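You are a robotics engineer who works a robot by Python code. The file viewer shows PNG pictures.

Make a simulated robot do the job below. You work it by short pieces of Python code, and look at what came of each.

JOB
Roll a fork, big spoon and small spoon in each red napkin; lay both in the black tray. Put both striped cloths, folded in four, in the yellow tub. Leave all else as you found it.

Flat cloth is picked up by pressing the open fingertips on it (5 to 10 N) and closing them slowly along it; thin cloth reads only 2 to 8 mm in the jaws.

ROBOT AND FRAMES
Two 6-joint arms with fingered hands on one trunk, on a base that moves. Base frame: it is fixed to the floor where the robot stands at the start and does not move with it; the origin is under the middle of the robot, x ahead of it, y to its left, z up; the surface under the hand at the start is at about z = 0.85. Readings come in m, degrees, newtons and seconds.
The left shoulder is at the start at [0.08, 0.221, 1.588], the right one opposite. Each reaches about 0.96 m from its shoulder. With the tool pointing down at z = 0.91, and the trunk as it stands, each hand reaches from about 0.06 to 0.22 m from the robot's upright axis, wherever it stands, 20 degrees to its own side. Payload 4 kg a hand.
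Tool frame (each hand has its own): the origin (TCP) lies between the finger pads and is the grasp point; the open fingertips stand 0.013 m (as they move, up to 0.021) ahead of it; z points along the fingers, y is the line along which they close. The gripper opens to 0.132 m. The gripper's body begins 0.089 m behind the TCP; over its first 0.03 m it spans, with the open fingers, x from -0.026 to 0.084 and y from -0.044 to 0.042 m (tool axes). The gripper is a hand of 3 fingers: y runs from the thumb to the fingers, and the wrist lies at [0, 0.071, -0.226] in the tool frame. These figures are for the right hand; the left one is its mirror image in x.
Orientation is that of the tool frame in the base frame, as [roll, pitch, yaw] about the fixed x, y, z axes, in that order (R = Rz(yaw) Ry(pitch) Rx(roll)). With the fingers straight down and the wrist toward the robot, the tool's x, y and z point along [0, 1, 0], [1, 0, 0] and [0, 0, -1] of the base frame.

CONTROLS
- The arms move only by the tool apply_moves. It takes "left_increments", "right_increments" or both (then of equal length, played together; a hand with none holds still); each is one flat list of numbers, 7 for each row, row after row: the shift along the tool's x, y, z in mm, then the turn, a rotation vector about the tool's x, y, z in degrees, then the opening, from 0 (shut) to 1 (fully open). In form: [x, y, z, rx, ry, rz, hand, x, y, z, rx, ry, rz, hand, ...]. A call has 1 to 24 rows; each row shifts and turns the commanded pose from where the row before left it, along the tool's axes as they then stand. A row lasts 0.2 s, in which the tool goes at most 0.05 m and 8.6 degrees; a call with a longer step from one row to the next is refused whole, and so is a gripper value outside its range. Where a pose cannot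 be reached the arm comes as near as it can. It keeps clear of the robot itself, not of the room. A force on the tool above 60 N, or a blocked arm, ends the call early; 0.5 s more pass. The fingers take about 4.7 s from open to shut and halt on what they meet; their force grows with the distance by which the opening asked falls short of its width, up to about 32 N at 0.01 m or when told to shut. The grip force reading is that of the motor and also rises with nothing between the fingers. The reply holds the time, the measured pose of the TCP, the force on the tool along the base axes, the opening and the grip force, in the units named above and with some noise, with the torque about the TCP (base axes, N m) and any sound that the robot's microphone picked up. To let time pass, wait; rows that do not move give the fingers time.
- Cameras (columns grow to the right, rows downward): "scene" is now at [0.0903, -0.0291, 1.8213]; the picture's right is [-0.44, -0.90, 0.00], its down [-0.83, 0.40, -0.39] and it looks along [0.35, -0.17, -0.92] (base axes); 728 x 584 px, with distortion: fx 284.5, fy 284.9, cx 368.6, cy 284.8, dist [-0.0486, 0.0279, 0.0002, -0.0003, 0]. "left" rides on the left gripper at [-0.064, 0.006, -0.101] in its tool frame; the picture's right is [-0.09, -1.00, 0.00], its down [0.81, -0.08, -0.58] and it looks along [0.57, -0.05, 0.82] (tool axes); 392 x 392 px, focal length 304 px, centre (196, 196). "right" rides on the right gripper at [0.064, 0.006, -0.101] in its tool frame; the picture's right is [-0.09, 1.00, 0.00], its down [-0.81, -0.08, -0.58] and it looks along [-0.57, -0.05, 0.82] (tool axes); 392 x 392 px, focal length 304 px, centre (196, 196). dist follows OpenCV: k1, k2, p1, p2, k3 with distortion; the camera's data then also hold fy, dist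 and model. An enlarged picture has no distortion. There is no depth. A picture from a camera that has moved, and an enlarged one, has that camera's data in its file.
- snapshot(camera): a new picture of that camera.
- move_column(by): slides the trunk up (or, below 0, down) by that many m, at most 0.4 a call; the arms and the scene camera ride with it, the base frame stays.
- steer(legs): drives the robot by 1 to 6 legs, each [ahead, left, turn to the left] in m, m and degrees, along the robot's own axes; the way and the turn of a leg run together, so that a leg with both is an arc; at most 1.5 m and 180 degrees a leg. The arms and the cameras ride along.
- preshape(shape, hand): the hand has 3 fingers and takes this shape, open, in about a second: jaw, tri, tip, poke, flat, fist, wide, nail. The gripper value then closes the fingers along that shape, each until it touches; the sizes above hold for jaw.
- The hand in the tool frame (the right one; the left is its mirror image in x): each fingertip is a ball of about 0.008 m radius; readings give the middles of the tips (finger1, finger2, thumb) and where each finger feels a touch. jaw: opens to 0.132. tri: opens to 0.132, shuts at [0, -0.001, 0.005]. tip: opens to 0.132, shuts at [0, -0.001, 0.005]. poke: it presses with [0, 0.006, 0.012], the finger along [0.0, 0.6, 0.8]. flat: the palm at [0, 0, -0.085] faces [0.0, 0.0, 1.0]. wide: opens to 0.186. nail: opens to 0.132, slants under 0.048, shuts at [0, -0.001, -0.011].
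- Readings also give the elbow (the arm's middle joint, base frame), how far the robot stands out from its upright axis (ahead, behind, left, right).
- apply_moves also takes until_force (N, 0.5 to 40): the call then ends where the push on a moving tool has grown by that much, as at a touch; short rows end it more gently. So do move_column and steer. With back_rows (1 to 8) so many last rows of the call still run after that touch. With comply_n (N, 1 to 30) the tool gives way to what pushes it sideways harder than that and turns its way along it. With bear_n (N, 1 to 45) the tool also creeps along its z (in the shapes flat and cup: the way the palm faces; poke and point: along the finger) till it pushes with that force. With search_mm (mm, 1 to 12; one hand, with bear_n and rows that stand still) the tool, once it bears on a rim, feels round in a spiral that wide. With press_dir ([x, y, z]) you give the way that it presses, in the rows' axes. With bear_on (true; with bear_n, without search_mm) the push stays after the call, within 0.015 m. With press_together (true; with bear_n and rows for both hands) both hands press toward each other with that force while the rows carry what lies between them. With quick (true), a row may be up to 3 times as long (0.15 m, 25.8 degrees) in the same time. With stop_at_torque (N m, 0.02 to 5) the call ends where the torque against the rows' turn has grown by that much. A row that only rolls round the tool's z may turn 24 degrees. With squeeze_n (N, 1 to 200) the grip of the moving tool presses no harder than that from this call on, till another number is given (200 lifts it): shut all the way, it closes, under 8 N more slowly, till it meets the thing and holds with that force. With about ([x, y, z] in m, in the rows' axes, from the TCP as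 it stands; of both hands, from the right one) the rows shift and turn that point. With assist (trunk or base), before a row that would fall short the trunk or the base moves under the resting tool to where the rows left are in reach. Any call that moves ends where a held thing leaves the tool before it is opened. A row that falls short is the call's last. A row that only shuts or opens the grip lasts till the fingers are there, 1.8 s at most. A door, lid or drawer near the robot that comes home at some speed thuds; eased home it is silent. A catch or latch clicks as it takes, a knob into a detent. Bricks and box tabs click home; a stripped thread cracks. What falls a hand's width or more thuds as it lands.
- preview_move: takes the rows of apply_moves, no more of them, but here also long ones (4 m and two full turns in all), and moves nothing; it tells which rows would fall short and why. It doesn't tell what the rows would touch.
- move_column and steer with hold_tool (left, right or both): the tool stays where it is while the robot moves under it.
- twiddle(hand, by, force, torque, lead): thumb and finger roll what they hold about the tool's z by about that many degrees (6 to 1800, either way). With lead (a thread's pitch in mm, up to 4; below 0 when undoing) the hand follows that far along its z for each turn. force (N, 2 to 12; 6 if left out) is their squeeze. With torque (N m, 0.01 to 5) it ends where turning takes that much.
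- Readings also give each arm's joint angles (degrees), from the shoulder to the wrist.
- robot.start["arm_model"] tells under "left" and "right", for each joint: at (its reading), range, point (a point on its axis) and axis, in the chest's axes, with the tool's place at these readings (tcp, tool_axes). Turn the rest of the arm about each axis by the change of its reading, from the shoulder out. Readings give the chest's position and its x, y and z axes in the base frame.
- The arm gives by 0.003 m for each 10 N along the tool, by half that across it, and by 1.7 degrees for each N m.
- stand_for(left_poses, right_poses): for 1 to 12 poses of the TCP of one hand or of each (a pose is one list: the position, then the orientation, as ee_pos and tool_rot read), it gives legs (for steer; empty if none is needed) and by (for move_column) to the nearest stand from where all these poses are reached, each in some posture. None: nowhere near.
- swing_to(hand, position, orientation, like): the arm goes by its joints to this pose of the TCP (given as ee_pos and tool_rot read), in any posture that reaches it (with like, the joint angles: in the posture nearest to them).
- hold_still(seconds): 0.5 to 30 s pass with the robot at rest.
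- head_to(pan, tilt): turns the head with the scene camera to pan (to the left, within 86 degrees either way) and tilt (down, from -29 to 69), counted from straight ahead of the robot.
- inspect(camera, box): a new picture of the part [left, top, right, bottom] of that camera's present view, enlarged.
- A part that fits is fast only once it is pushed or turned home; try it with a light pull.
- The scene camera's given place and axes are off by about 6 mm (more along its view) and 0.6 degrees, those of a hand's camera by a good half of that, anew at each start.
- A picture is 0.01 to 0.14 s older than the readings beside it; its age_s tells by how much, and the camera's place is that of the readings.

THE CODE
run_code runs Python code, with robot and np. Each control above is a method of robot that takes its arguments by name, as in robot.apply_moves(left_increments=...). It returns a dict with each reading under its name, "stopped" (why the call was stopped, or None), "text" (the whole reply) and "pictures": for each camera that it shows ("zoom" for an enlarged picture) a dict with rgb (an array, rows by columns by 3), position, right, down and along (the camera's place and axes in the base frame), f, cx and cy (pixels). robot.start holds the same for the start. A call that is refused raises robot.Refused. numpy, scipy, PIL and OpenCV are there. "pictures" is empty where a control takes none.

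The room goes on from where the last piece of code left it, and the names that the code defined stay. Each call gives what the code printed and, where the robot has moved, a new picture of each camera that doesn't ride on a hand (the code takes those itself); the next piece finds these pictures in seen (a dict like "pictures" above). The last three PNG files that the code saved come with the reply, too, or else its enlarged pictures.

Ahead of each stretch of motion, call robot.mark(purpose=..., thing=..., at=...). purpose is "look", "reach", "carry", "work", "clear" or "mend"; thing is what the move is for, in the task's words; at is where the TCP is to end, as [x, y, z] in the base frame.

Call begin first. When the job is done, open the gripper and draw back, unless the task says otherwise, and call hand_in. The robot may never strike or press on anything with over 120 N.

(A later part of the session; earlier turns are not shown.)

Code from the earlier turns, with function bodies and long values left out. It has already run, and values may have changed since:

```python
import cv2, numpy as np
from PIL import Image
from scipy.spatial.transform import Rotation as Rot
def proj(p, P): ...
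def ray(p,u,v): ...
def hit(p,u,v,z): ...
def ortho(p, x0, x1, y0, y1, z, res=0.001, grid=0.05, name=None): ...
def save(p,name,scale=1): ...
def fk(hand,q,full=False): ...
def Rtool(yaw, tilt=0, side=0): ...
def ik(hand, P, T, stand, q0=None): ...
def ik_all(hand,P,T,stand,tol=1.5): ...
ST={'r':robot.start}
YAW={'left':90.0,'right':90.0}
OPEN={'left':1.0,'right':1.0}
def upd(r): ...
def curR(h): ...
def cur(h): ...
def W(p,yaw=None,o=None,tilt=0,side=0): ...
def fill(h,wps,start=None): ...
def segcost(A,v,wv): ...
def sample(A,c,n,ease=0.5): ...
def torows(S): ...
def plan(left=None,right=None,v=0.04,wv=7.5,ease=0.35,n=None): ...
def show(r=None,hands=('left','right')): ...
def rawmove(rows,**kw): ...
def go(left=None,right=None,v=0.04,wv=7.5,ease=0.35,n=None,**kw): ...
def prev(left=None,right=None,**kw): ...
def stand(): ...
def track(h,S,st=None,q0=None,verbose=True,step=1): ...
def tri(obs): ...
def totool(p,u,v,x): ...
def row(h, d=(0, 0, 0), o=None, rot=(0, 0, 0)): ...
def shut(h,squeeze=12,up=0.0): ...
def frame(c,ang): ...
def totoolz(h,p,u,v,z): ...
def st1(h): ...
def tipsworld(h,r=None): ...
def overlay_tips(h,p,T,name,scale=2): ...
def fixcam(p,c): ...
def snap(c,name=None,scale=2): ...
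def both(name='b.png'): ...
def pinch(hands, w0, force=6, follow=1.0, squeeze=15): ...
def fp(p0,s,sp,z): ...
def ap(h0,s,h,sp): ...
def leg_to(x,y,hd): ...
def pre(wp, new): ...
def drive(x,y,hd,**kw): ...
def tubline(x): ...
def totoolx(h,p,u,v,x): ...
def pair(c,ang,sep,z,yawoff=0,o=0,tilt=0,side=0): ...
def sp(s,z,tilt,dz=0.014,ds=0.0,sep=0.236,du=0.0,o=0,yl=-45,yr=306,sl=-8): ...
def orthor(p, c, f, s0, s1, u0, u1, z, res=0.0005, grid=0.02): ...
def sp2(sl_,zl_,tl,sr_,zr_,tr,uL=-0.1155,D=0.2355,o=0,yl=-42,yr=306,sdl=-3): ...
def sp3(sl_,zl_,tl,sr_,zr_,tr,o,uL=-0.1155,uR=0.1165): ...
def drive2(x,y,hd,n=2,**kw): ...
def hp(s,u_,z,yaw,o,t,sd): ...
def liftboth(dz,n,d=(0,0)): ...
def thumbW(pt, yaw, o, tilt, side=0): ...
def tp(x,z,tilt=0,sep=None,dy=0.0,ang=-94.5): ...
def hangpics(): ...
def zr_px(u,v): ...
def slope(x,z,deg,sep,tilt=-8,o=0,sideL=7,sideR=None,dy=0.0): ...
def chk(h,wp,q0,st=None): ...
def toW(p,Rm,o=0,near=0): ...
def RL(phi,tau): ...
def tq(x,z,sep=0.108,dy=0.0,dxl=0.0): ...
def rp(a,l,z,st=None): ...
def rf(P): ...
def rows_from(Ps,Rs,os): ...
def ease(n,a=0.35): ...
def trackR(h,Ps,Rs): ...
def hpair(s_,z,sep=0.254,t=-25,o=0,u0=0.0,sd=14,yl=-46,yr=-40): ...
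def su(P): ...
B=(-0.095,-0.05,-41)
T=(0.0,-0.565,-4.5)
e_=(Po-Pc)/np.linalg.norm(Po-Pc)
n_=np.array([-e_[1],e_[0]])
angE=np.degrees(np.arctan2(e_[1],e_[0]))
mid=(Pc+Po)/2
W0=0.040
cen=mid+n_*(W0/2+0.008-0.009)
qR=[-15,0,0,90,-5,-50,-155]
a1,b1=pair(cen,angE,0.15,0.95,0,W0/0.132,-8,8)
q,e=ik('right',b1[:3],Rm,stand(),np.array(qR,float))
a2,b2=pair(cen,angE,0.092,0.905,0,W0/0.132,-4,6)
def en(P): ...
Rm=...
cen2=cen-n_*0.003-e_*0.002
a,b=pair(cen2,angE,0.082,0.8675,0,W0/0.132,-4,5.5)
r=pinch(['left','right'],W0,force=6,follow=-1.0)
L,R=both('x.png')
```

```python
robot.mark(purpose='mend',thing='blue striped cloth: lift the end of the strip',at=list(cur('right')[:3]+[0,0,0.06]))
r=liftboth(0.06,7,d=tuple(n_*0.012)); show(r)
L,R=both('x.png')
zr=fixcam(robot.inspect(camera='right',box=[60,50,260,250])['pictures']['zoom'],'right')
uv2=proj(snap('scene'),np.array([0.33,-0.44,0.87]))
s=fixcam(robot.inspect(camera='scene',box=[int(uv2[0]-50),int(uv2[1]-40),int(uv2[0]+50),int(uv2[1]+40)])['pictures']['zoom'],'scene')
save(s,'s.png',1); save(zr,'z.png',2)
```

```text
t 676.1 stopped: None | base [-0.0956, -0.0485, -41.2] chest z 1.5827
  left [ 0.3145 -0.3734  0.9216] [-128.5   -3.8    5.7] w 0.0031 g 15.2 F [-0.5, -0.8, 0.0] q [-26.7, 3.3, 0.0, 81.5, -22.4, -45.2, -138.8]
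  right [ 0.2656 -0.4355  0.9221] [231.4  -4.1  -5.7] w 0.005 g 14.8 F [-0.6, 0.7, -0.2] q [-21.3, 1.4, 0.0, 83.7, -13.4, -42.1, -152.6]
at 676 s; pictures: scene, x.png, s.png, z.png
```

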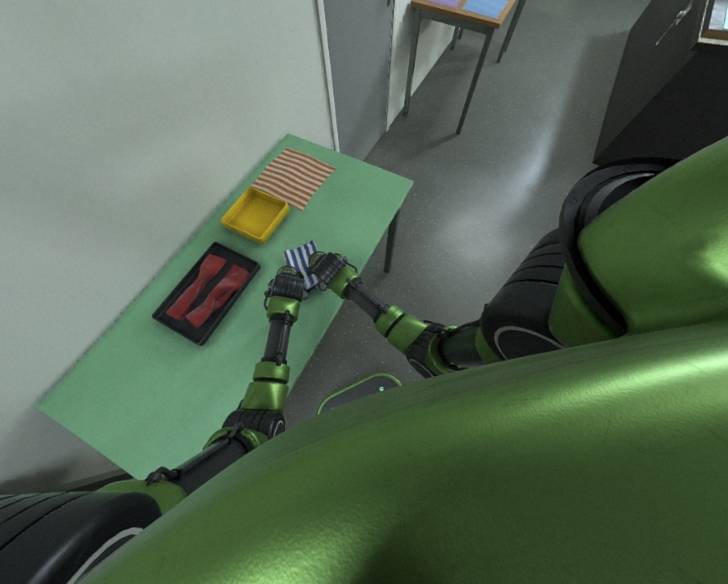

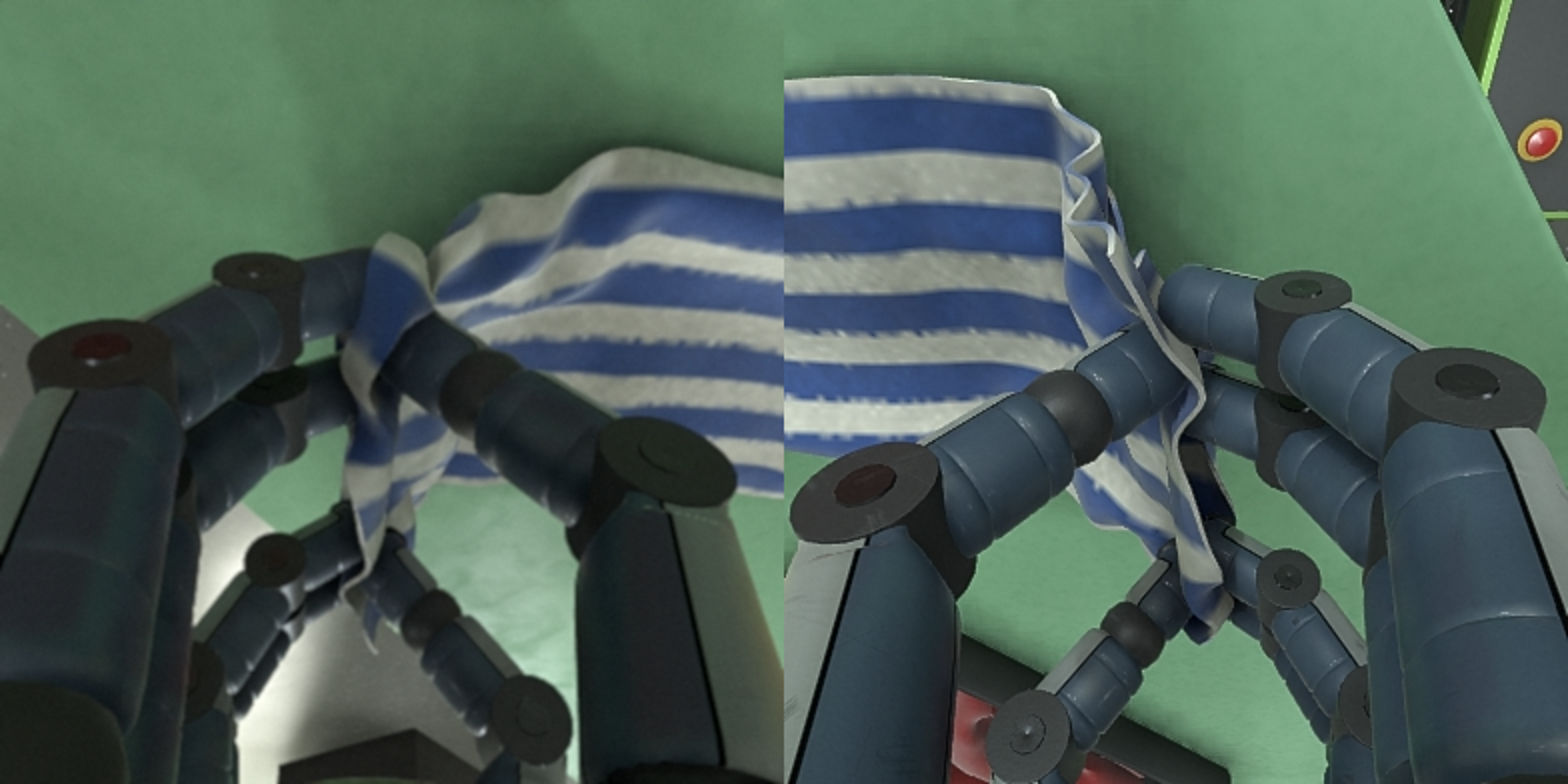

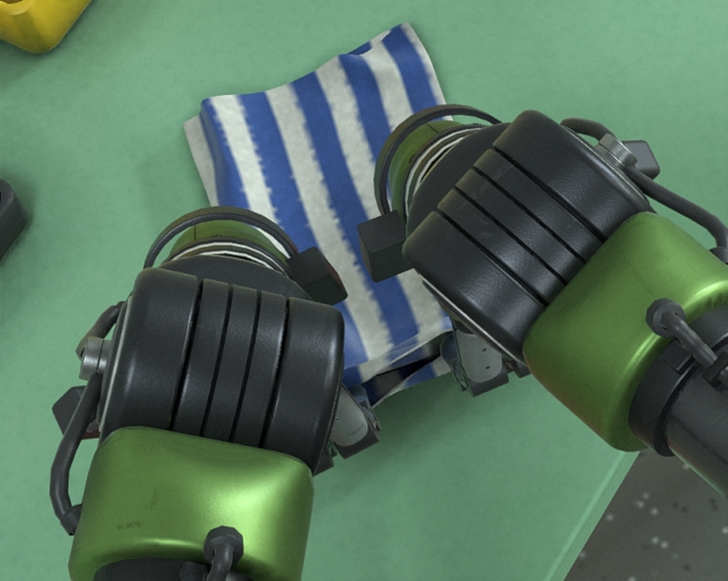

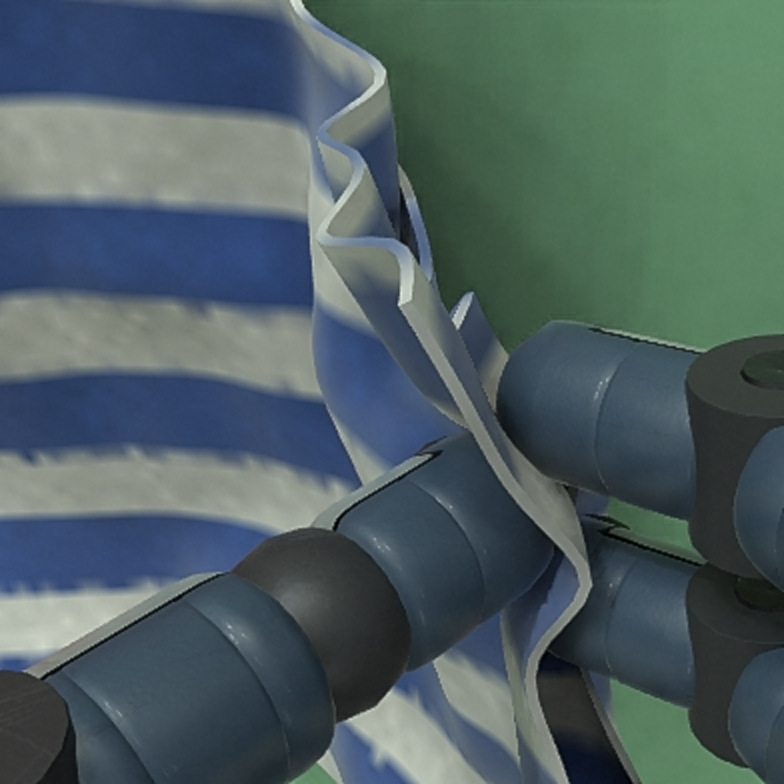

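```python
cc=(cur('left')[:2]+cur('right')[:2])/2
p1=pair(cc+n_*0.04,-130,0.083,1.01,0,0,-6,6); p2=pair(cc+n_*0.09,-131,0.084,1.14,0,0,-10,6)
robot.mark(purpose='mend',thing='blue striped cloth: lift the strip',at=list(p2[1][:3]))
r=go([p1[0],p2[0]],[p1[1],p2[1]],v=0.022); show(r)
robot.hold_still(seconds=0.8)
L,R=both('x.png')
uv2=proj(snap('scene'),np.r_[cc+n_*0.09,1.0])
s=fixcam(robot.inspect(camera='scene',box=[int(uv2[0]-50),int(uv2[1]-40),int(uv2[0]+50),int(uv2[1]+40)])['pictures']['zoom'],'scene')
save(s,'s.png',1)
```

```text
t 679.0 stopped: None | base [-0.0956, -0.0485, -41.2] chest z 1.5827
  left [ 0.3877 -0.4283  1.1407] [-130.8  -10.     5.9] w 0.0028 g 15.2 F [-2.2, -2.4, -0.9] q [-21.7, 14.7, 0.0, 102.2, -13.2, -68.1, -157.2]
  right [ 0.334  -0.4907  1.1398] [229.6 -10.   -6. ] w 0.0047 g 14.9 F [0.9, 2.5, 0.3] q [-18.9, 13.5, 0.0, 103.7, -10.4, -67.7, -160.3]
at 681 s; pictures: scene, x.png, s.png
```

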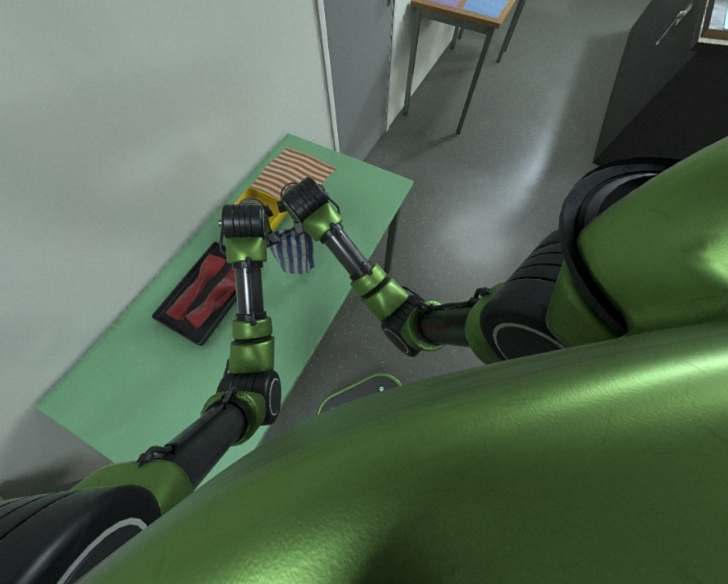

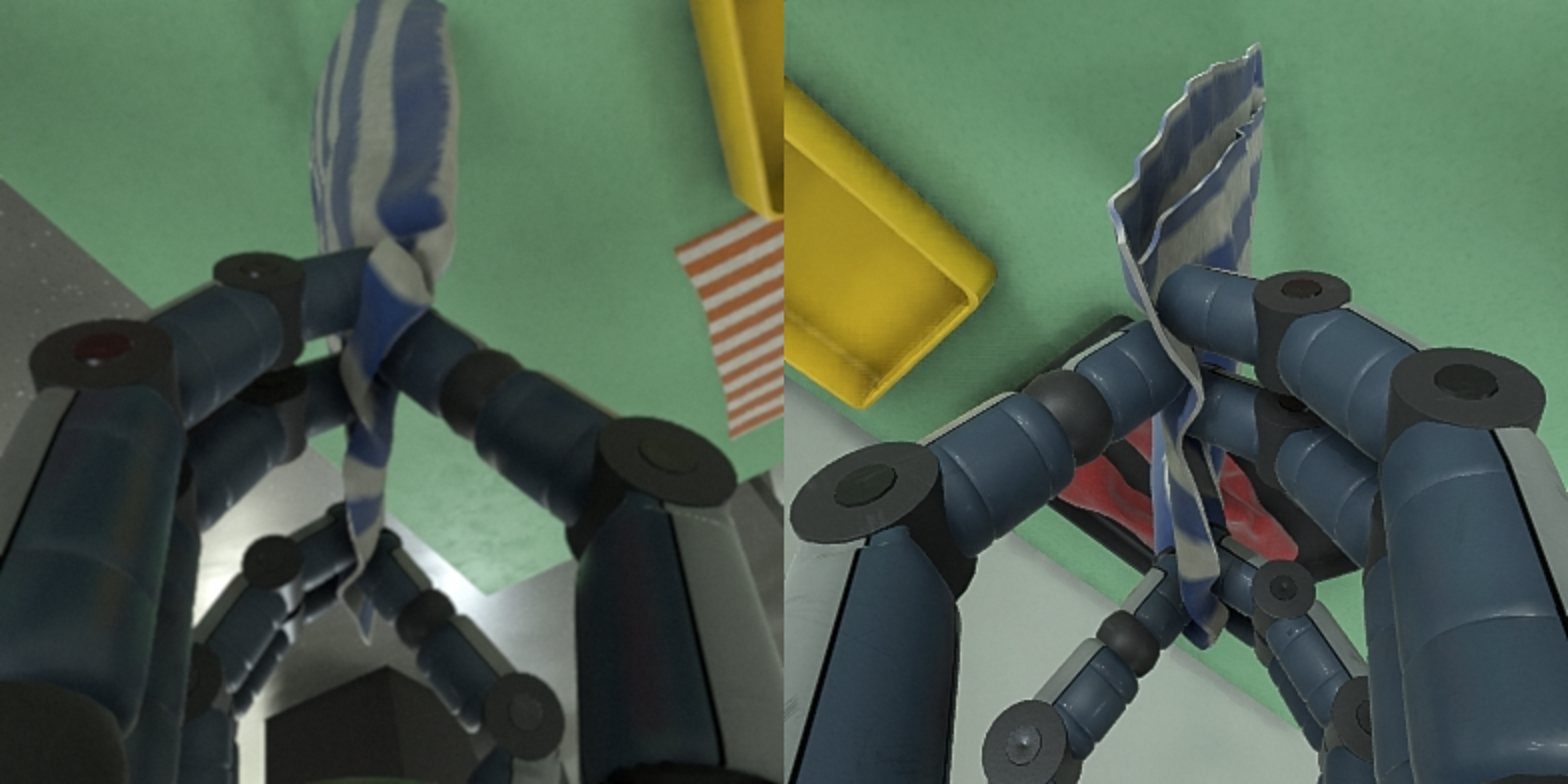

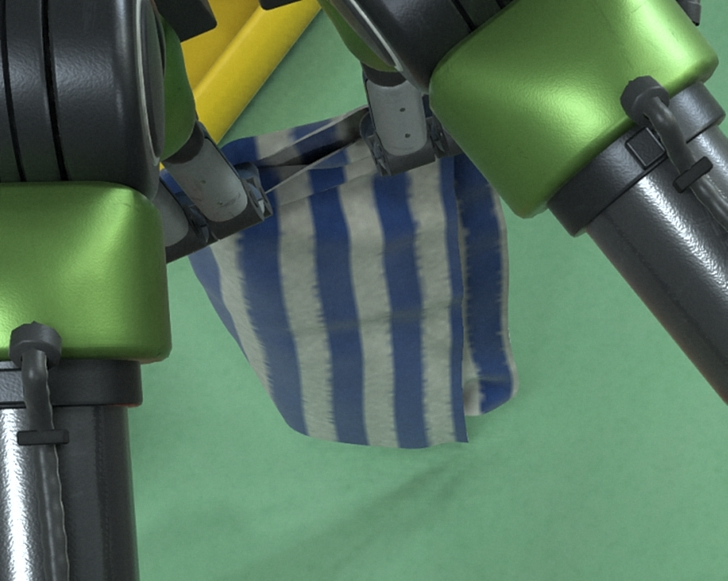

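```python
SEP=0.0815
def tp2(x,z,tilt,dy=0.0,o=0,sep=None,side=6):
    return pair((x,tubline(x)+dy),-94.5,sep or SEP,z,0,o,tilt,side)
l_,r_=tp2(0.47,1.145,-10,dy=0.003)
robot.mark(purpose='mend',thing='blue striped cloth: carry to the tub',at=list(r_[:3]))
r=go([pre(l_,T)],[pre(r_,T)],v=0.025)
r=drive2(*T)
robot.hold_still(seconds=0.6)
L,R=both('x.png')
uv2=proj(snap('scene'),np.array([0.58,-0.605,0.95]))
s=fixcam(robot.inspect(camera='scene',box=[int(uv2[0]-65),int(uv2[1]-52),int(uv2[0]+65),int(uv2[1]+52)])['pictures']['zoom'],'scene')
save(s,'s.png',1)
```

```text
t 687.5 stopped: None | base [0.0034, -0.5678, -4.2] chest z 1.5827
  left [ 0.4759 -0.5526  1.1449] [-94.5  -9.9   5.9] w 0.0025 g 15.4 F [0.4, -2.4, 0.0] q [-27.9, -4.6, 0.0, 126.4, -17.2, -74.3, -153.4]
  right [ 0.4694 -0.6334  1.1453] [265.4 -10.   -5.6] w 0.0047 g 14.9 F [-0.9, 1.9, 0.5] q [-30.7, -3.5, 0.0, 125.3, -20.1, -75.4, -150.5]
at 690 s; pictures: scene, x.png, s.png
```

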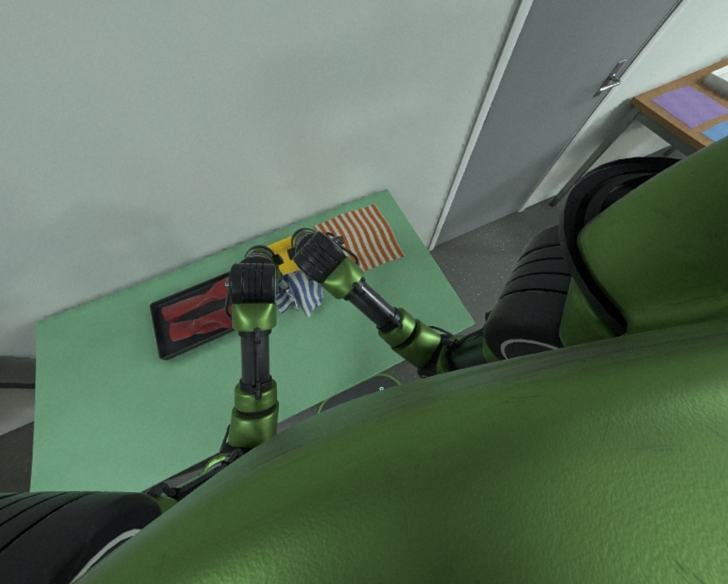

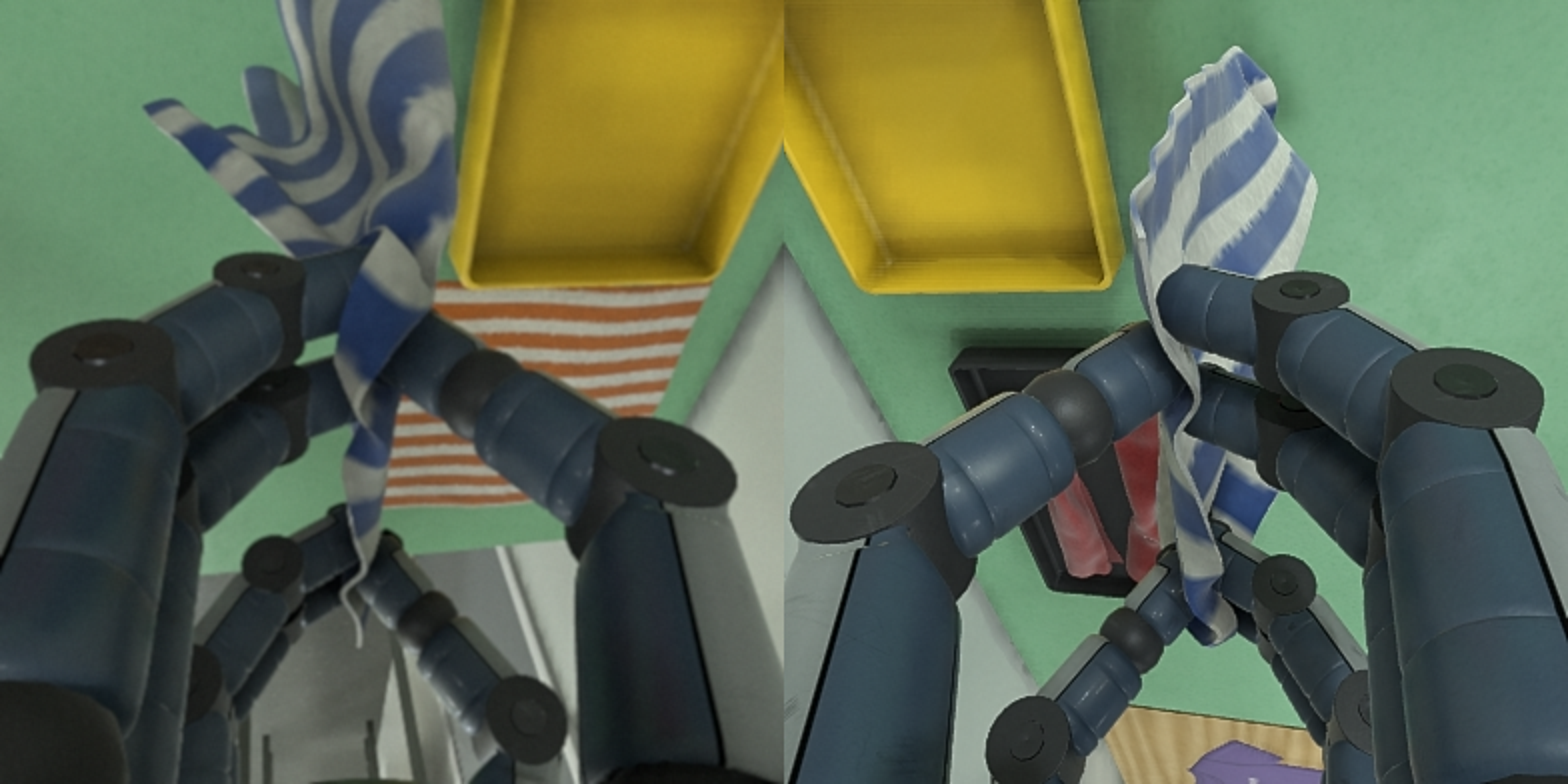

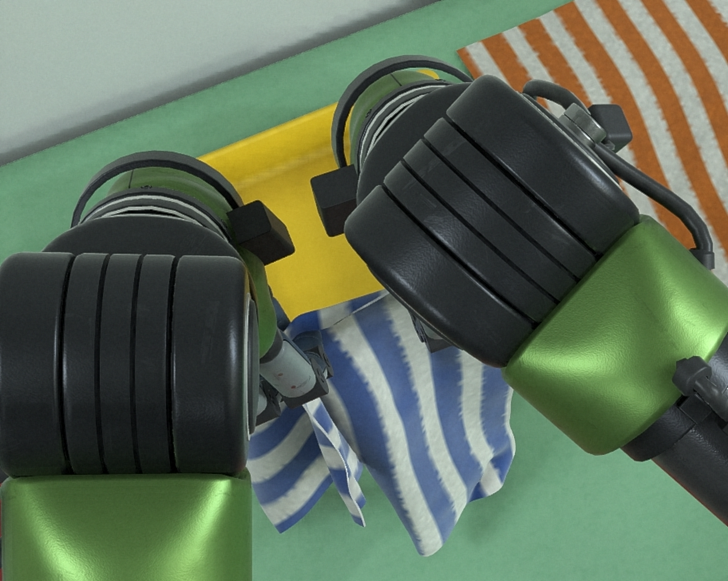

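```python
Rw=[W((0.485,-0.635,1.20),265,0,-18,0),W((0.50,-0.63,1.245),265,0,-26,8)]
Lw=[W((0.49,-0.555,1.20),-94.5,0,-18,8),W((0.505,-0.55,1.245),-94.5,0,-26,14)]
Ss,rows=plan(Lw,Rw,0.025,7,0.35,None)
es=[]
for h in Ss:
    e,Q=track(h,Ss[h],verbose=False); es.append(e); print(h,e,len(Q),np.round(Q[-1]))
Lw2=[W((0.50,-0.50,1.24),-90,0.3,-20,25),W((0.45,-0.46,1.14),-75,0.35,-8,45),W((0.44,-0.49,1.04),-58,0.35,3,58)]
if max(es)<3:
    robot.mark(purpose='mend',thing='blue striped cloth: reach for the dropped corner',at=[0.44,-0.49,1.04])
    r=rawmove(rows)
    r=rawmove({'left':np.array([row('left',o=0.2)])})
    Ss,rows=plan(Lw2,None,0.03,7,0.35,None)
    e,Q=track('left',Ss['left'],verbose=False); print(e,np.round(Q[::3]))
    if e<3: r=rawmove(rows)
    show(r)
    robot.hold_still(seconds=2.0)
    L,R=both('x.png')
    uv2=proj(snap('scene'),np.array([0.5,-0.62,1.06]))
    s=fixcam(robot.inspect(camera='scene',box=[int(uv2[0]-60),int(uv2[1]-52),int(uv2[0]+60),int(uv2[1]+44)])['pictures']['zoom'],'scene')
    save(s,'s.png',1)
```

```text
left 9.892578739026344e-12 6 [ -23.   -5.    0.  138.  -11.  -66. -157.]
right 8.832222805451613e-12 6 [ -42.    4.    0.  128.  -45.  -80. -153.]
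8.001492016899367e-13 [[ -23.   -5.    0.  138.  -11.  -66. -157.]
 [  -3.   -9.    0.  139.   14.  -68. -162.]
 [  11.  -24.    0.  130.   34.  -51. -164.]
 [   6.  -29.    0.  117.   34.  -30. -152.]]
t 696.5 stopped: None | base [0.0034, -0.5678, -4.2] chest z 1.5827
  left [ 0.4403 -0.4892  1.0401] [-58.1   2.9  58. ] w 0.0456 g 0.0 F [0.3, 0.9, 0.7] q [1.5, -29.4, 0.0, 113.3, 28.0, -22.7, -140.9]
  right [ 0.5003 -0.6304  1.2451] [264.9 -26.1   7.9] w 0.0031 g 15.0 F [-0.6, -1.2, 0.5] q [-41.3, 4.3, 0.0, 128.3, -44.5, -79.9, -153.4]
at 700 s; pictures: scene, x.png, s.png
```

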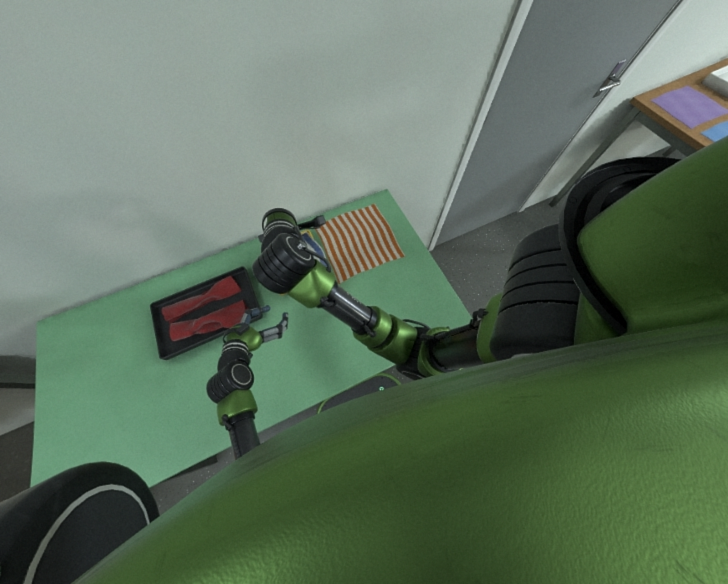

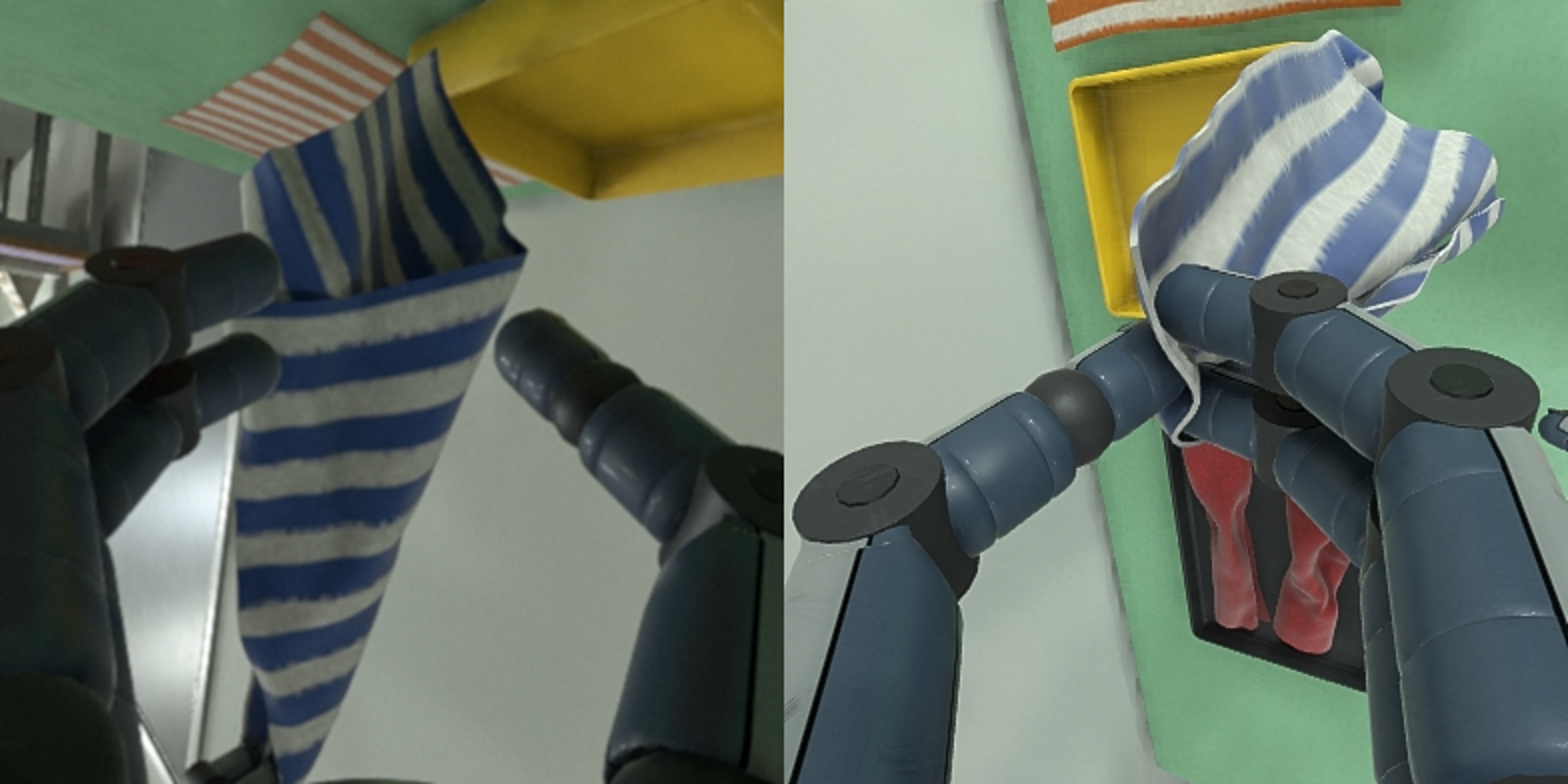

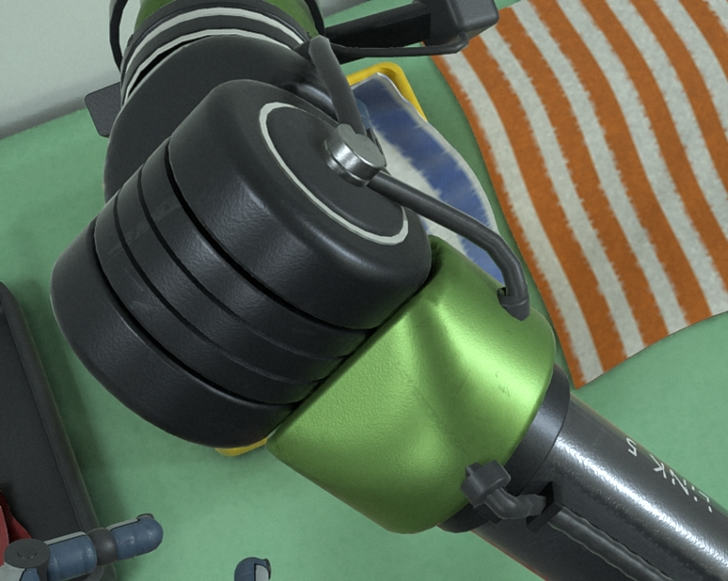

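```python
zl=fixcam(robot.inspect(camera='left',box=[70,100,230,260])['pictures']['zoom'],'left')
zr=fixcam(robot.inspect(camera='right',box=[270,50,390,170])['pictures']['zoom'],'right')
Image.fromarray(np.hstack([zl['rgb'],zr['rgb']])).resize((1568,784),Image.BICUBIC).save('z.png')
print(tri([(L,238/2,318/2),(R,(1505-784)/2,203/2)]))
print(L['position'],R['position'])
```

```text
(array([ 0.4508, -0.6133,  1.0333]), [array([-5.1, -1.1]), array([-4.6,  1.9])])
[ 0.372  -0.3894  1.0427] [ 0.442  -0.6754  1.3401]
at 700 s; pictures: z.png
```

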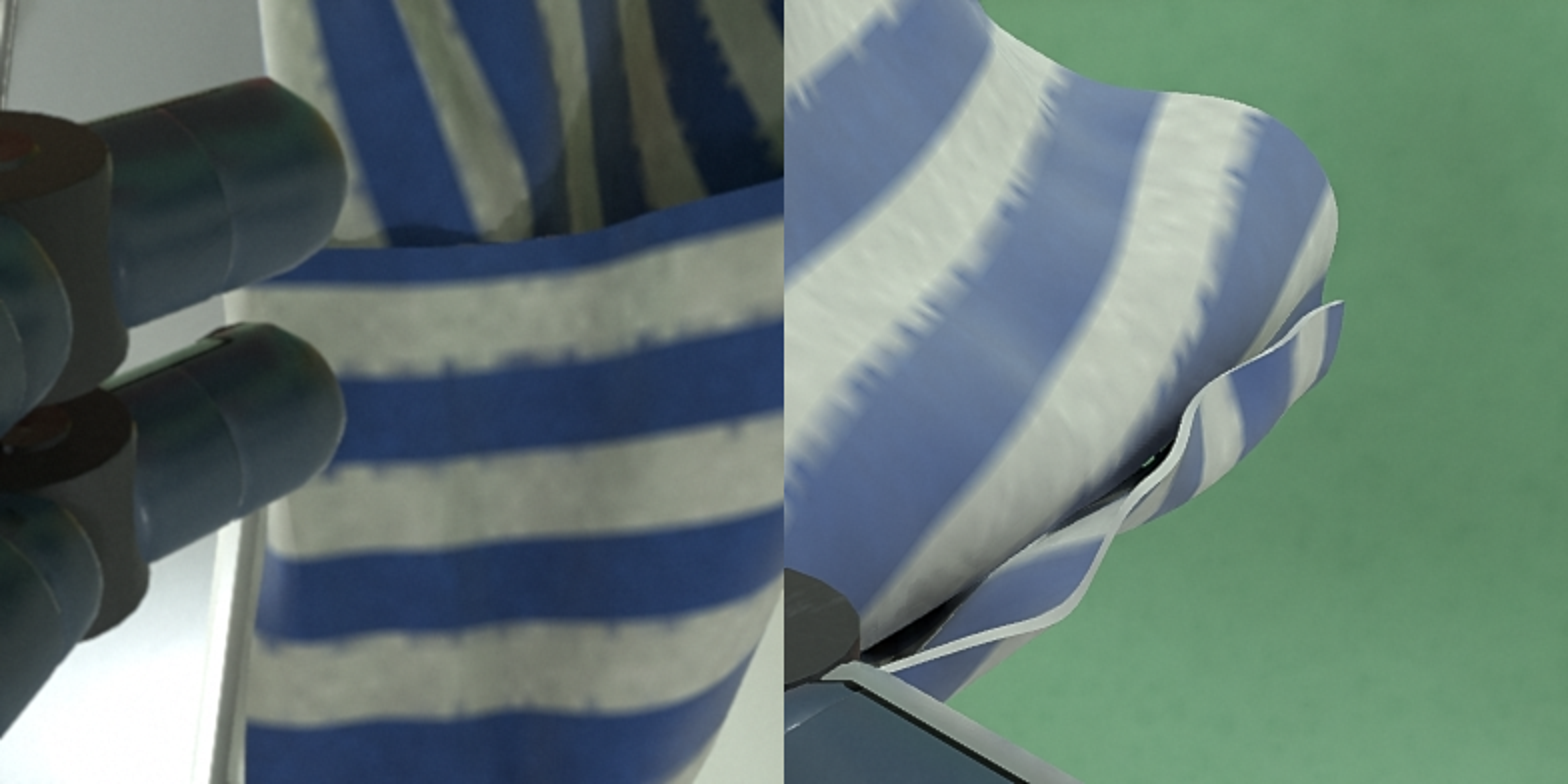

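```python
Rw=[W((0.525,-0.62,1.245),220,0,-15,-25)]
Lw=[W((0.425,-0.52,1.048),-35,0.3,2,62),W((0.43,-0.562,1.05),-10,0.25,0,65)]
Ss,rows=plan(Lw,Rw,0.02,6,0.35,None)
es=[]
for h in Ss:
    e,Q=track(h,Ss[h],verbose=False); es.append(e); print(h,e,len(Q),np.round(Q[-1]))
if max(es)<3:
    r=rawmove(rows); show(r)
    robot.hold_still(seconds=1.5)
    L,R=both('x.png')
    s=fixcam(robot.inspect(camera='scene',box=[int(uv2[0]-60),int(uv2[1]-52),int(uv2[0]+60),int(uv2[1]+44)])['pictures']['zoom'],'scene')
    save(s,'s.png',1)
```

```text
left 6.649525057063144e-12 10 [-60. -17.   0. 102. -70. -95. -10.]
right 7.894981735041335e-12 10 [ -38.    8.    0.  125.  -50.  -93. -111.]
t 702.2 stopped: None | base [0.0034, -0.5678, -4.2] chest z 1.5827
  left [ 0.4302 -0.5624  1.0495] [-9.8 -0.1 64.8] w 0.0338 g 0.1 F [-1.2, -0.4, 0.7] q [-60.3, -16.0, 0.0, 101.3, -70.4, -95.5, -10.0]
  right [ 0.5254 -0.6208  1.2445] [220.  -15.  -24.9] w 0.0031 g 15.1 F [-1.1, -1.2, 0.7] q [-37.8, 8.5, 0.0, 124.8, -49.6, -92.7, -111.9]
at 705 s; pictures: scene, x.png, s.png
```

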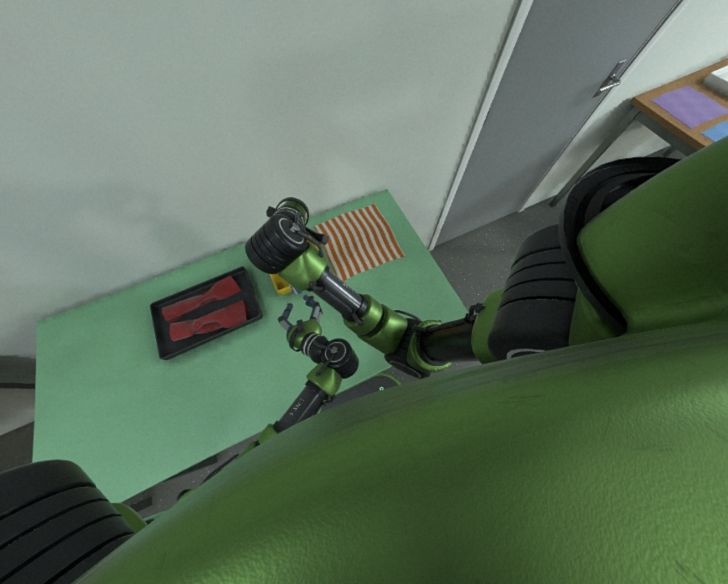

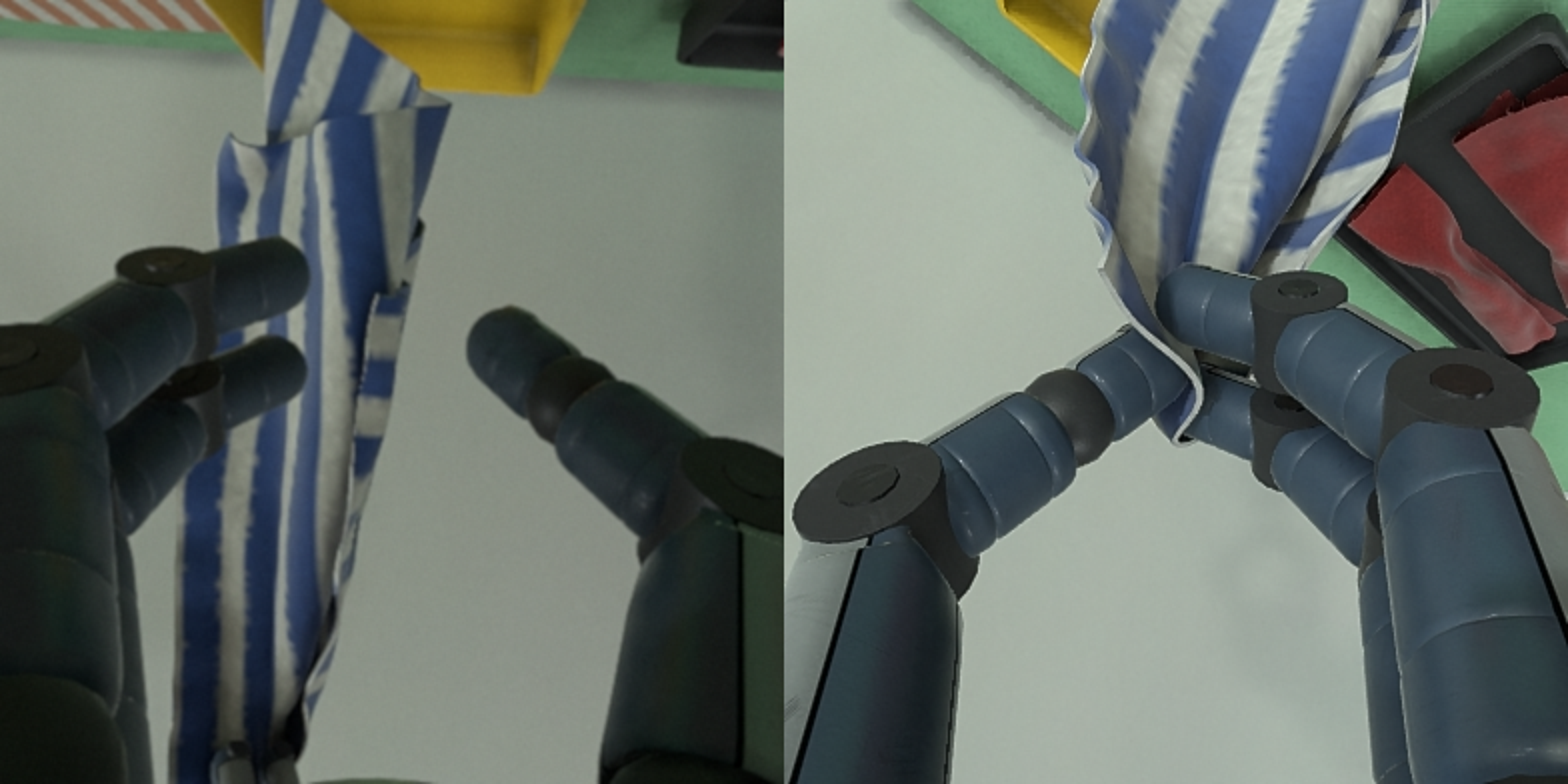

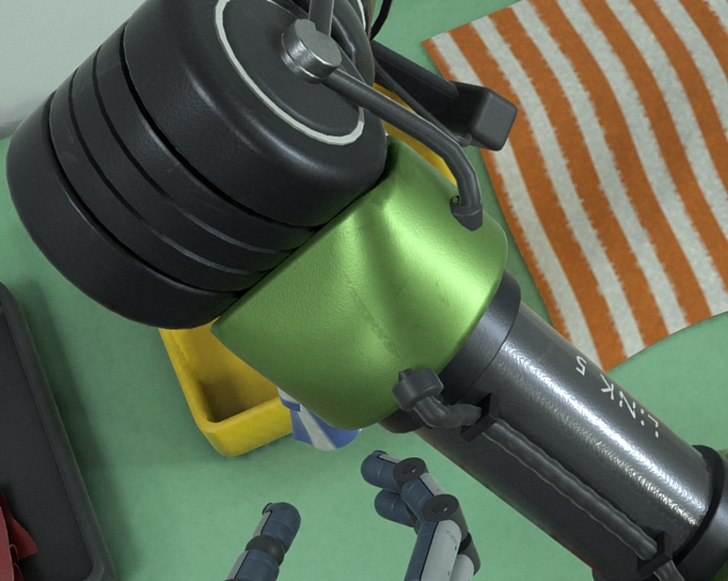

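```python
L1=L
d=ray(L,375/2,294/2); X=L['position']+d/np.linalg.norm(d)*0.225; print(X)
c=cur('left'); Rm=curR('left')
tgt=X+[0,0,0.018]-Rm[:,2]*0.035
r=go(left=[W(tgt,-12,0.2,0,68)],v=0.018); show(r,('left',))
robot.hold_still(seconds=0.5)
L,R=both('x.png')
zl=fixcam(robot.inspect(camera='left',box=[120,90,300,270])['pictures']['zoom'],'left'); save(zl,'z.png',2)
```

```text
[ 0.533  -0.5815  1.0406]
t 706.3 stopped: None | base [0.0034, -0.5678, -4.2] chest z 1.5827
  left [ 0.5016 -0.5759  1.0737] [-12.   -0.1  68.1] w 0.0254 g 0.0 F [-1.3, -0.6, 0.3] q [-49.7, -10.8, 0.0, 98.9, -73.7, -83.5, -14.5]
at 707 s; pictures: scene, x.png, z.png
```

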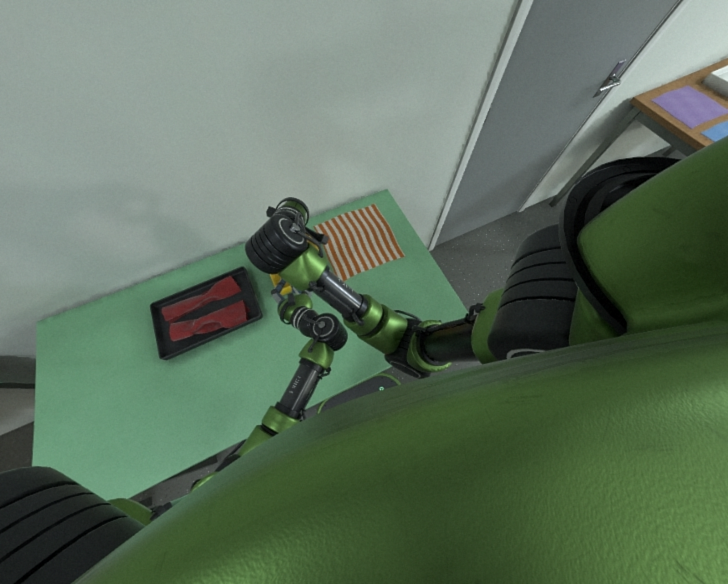

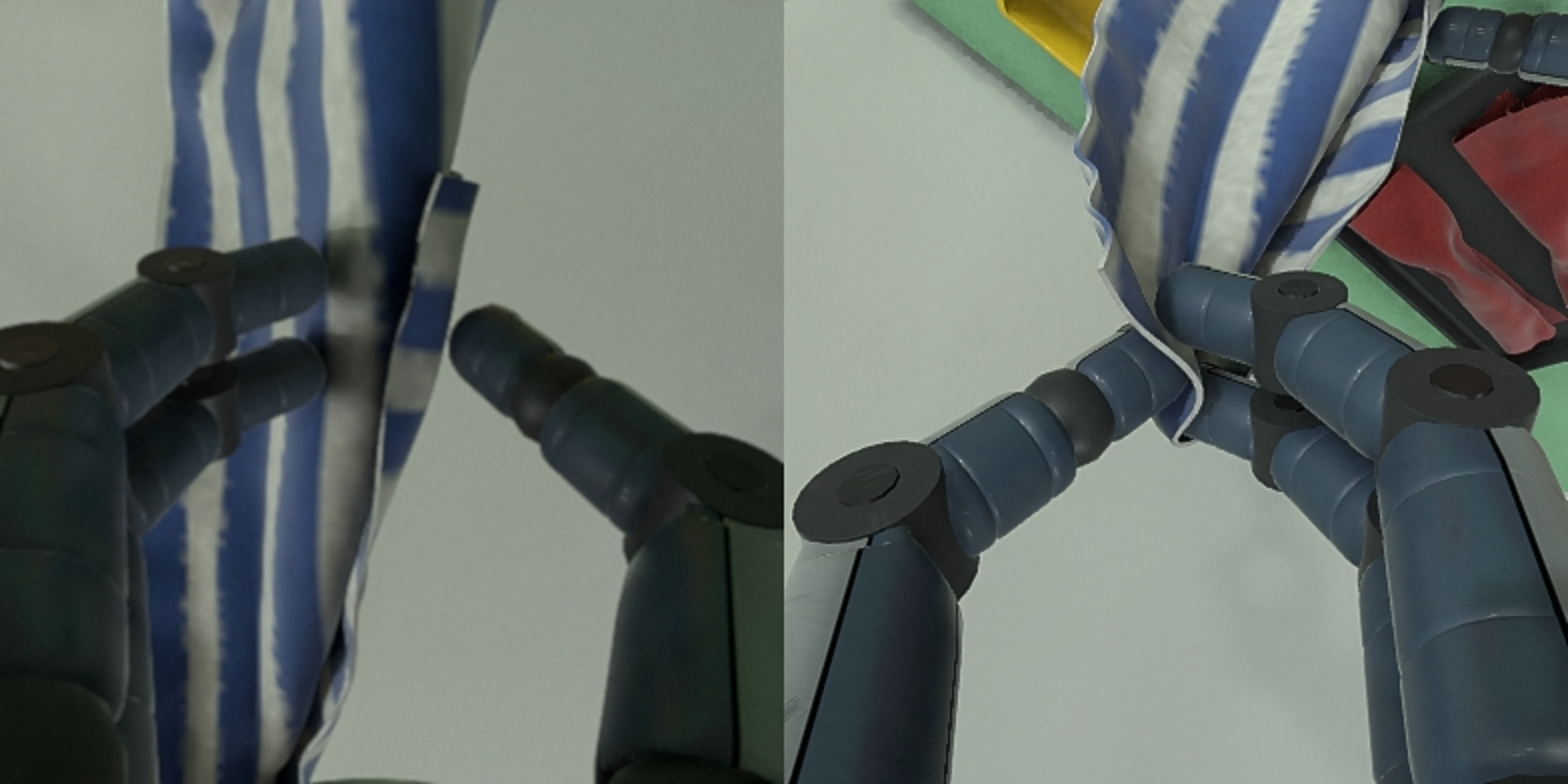

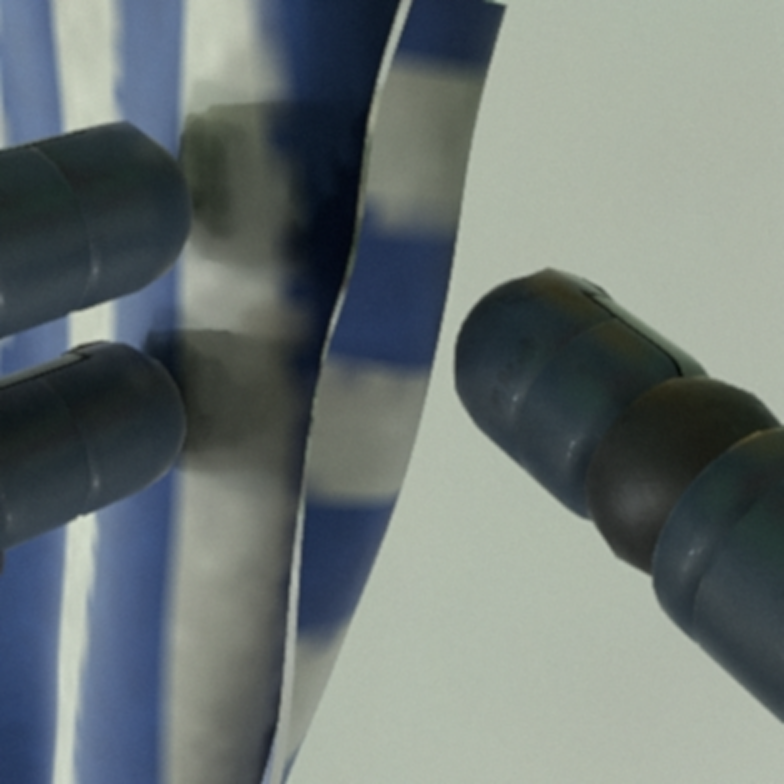

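```python
c=cur('left'); Rm=curR('left')
for a,b in (((375,294),(440,173)),((368,360),(410,288)),((356,435),(385,412))):
    X,res=tri([(L1,a[0]/2,a[1]/2),(L,b[0]/2,b[1]/2)]); print(np.round(X,4),res,np.round(Rm.T@(X-c[:3]),4))
print(ST['r']['left_fingertips'])
```

```text
[ 0.4836 -0.5699  1.0412] [array([6.2, 2.8]), array([-11.1,  -5.3])] [-0.0372 -0.0021 -0.0054]
[ 0.4867 -0.5722  1.06  ] [array([4. , 1.6]), array([-6.9, -2.9])] [-0.0184 -0.0005 -0.0091]
[ 0.3884 -0.5577  1.0567] [array([ 6.8, -2. ]), array([-10192.5,     30.2])] [-0.0585  0.0058 -0.0999]
[[-0.0122, 0.0217, 0.0069], [0.0117, 0.021, 0.0058], [0.0003, -0.0224, 0.0042]]
at 707 s; pictures: none, as the robot has not moved
```

```python
o=OPEN['left']
rows=np.array([[-6,-1,-1,0,0,0,o],[-9,-2,0,0,0,0,o],[-7,-2,4,0,0,0,o*0.9],[-1,-1,6,0,0,0,o*0.7],[0,0,3,0,0,0,o*0.5]],float)
r=rawmove({'left':rows}); show(r,('left',))
L,R=both('x.png')
zl=fixcam(robot.inspect(camera='left',box=[120,90,300,270])['pictures']['zoom'],'left'); save(zl,'z.png',2)
```

```text
t 708.9 stopped: None | base [0.0034, -0.5678, -4.2] chest z 1.5827
  left [ 0.5053 -0.5704  1.048 ] [-12.   -0.1  68.2] w 0.013 g 8.2 F [-1.1, -0.4, 1.6] q [-48.5, -10.3, 0.0, 94.1, -74.3, -81.2, -10.5]
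at 710 s; pictures: scene, x.png, z.png
```

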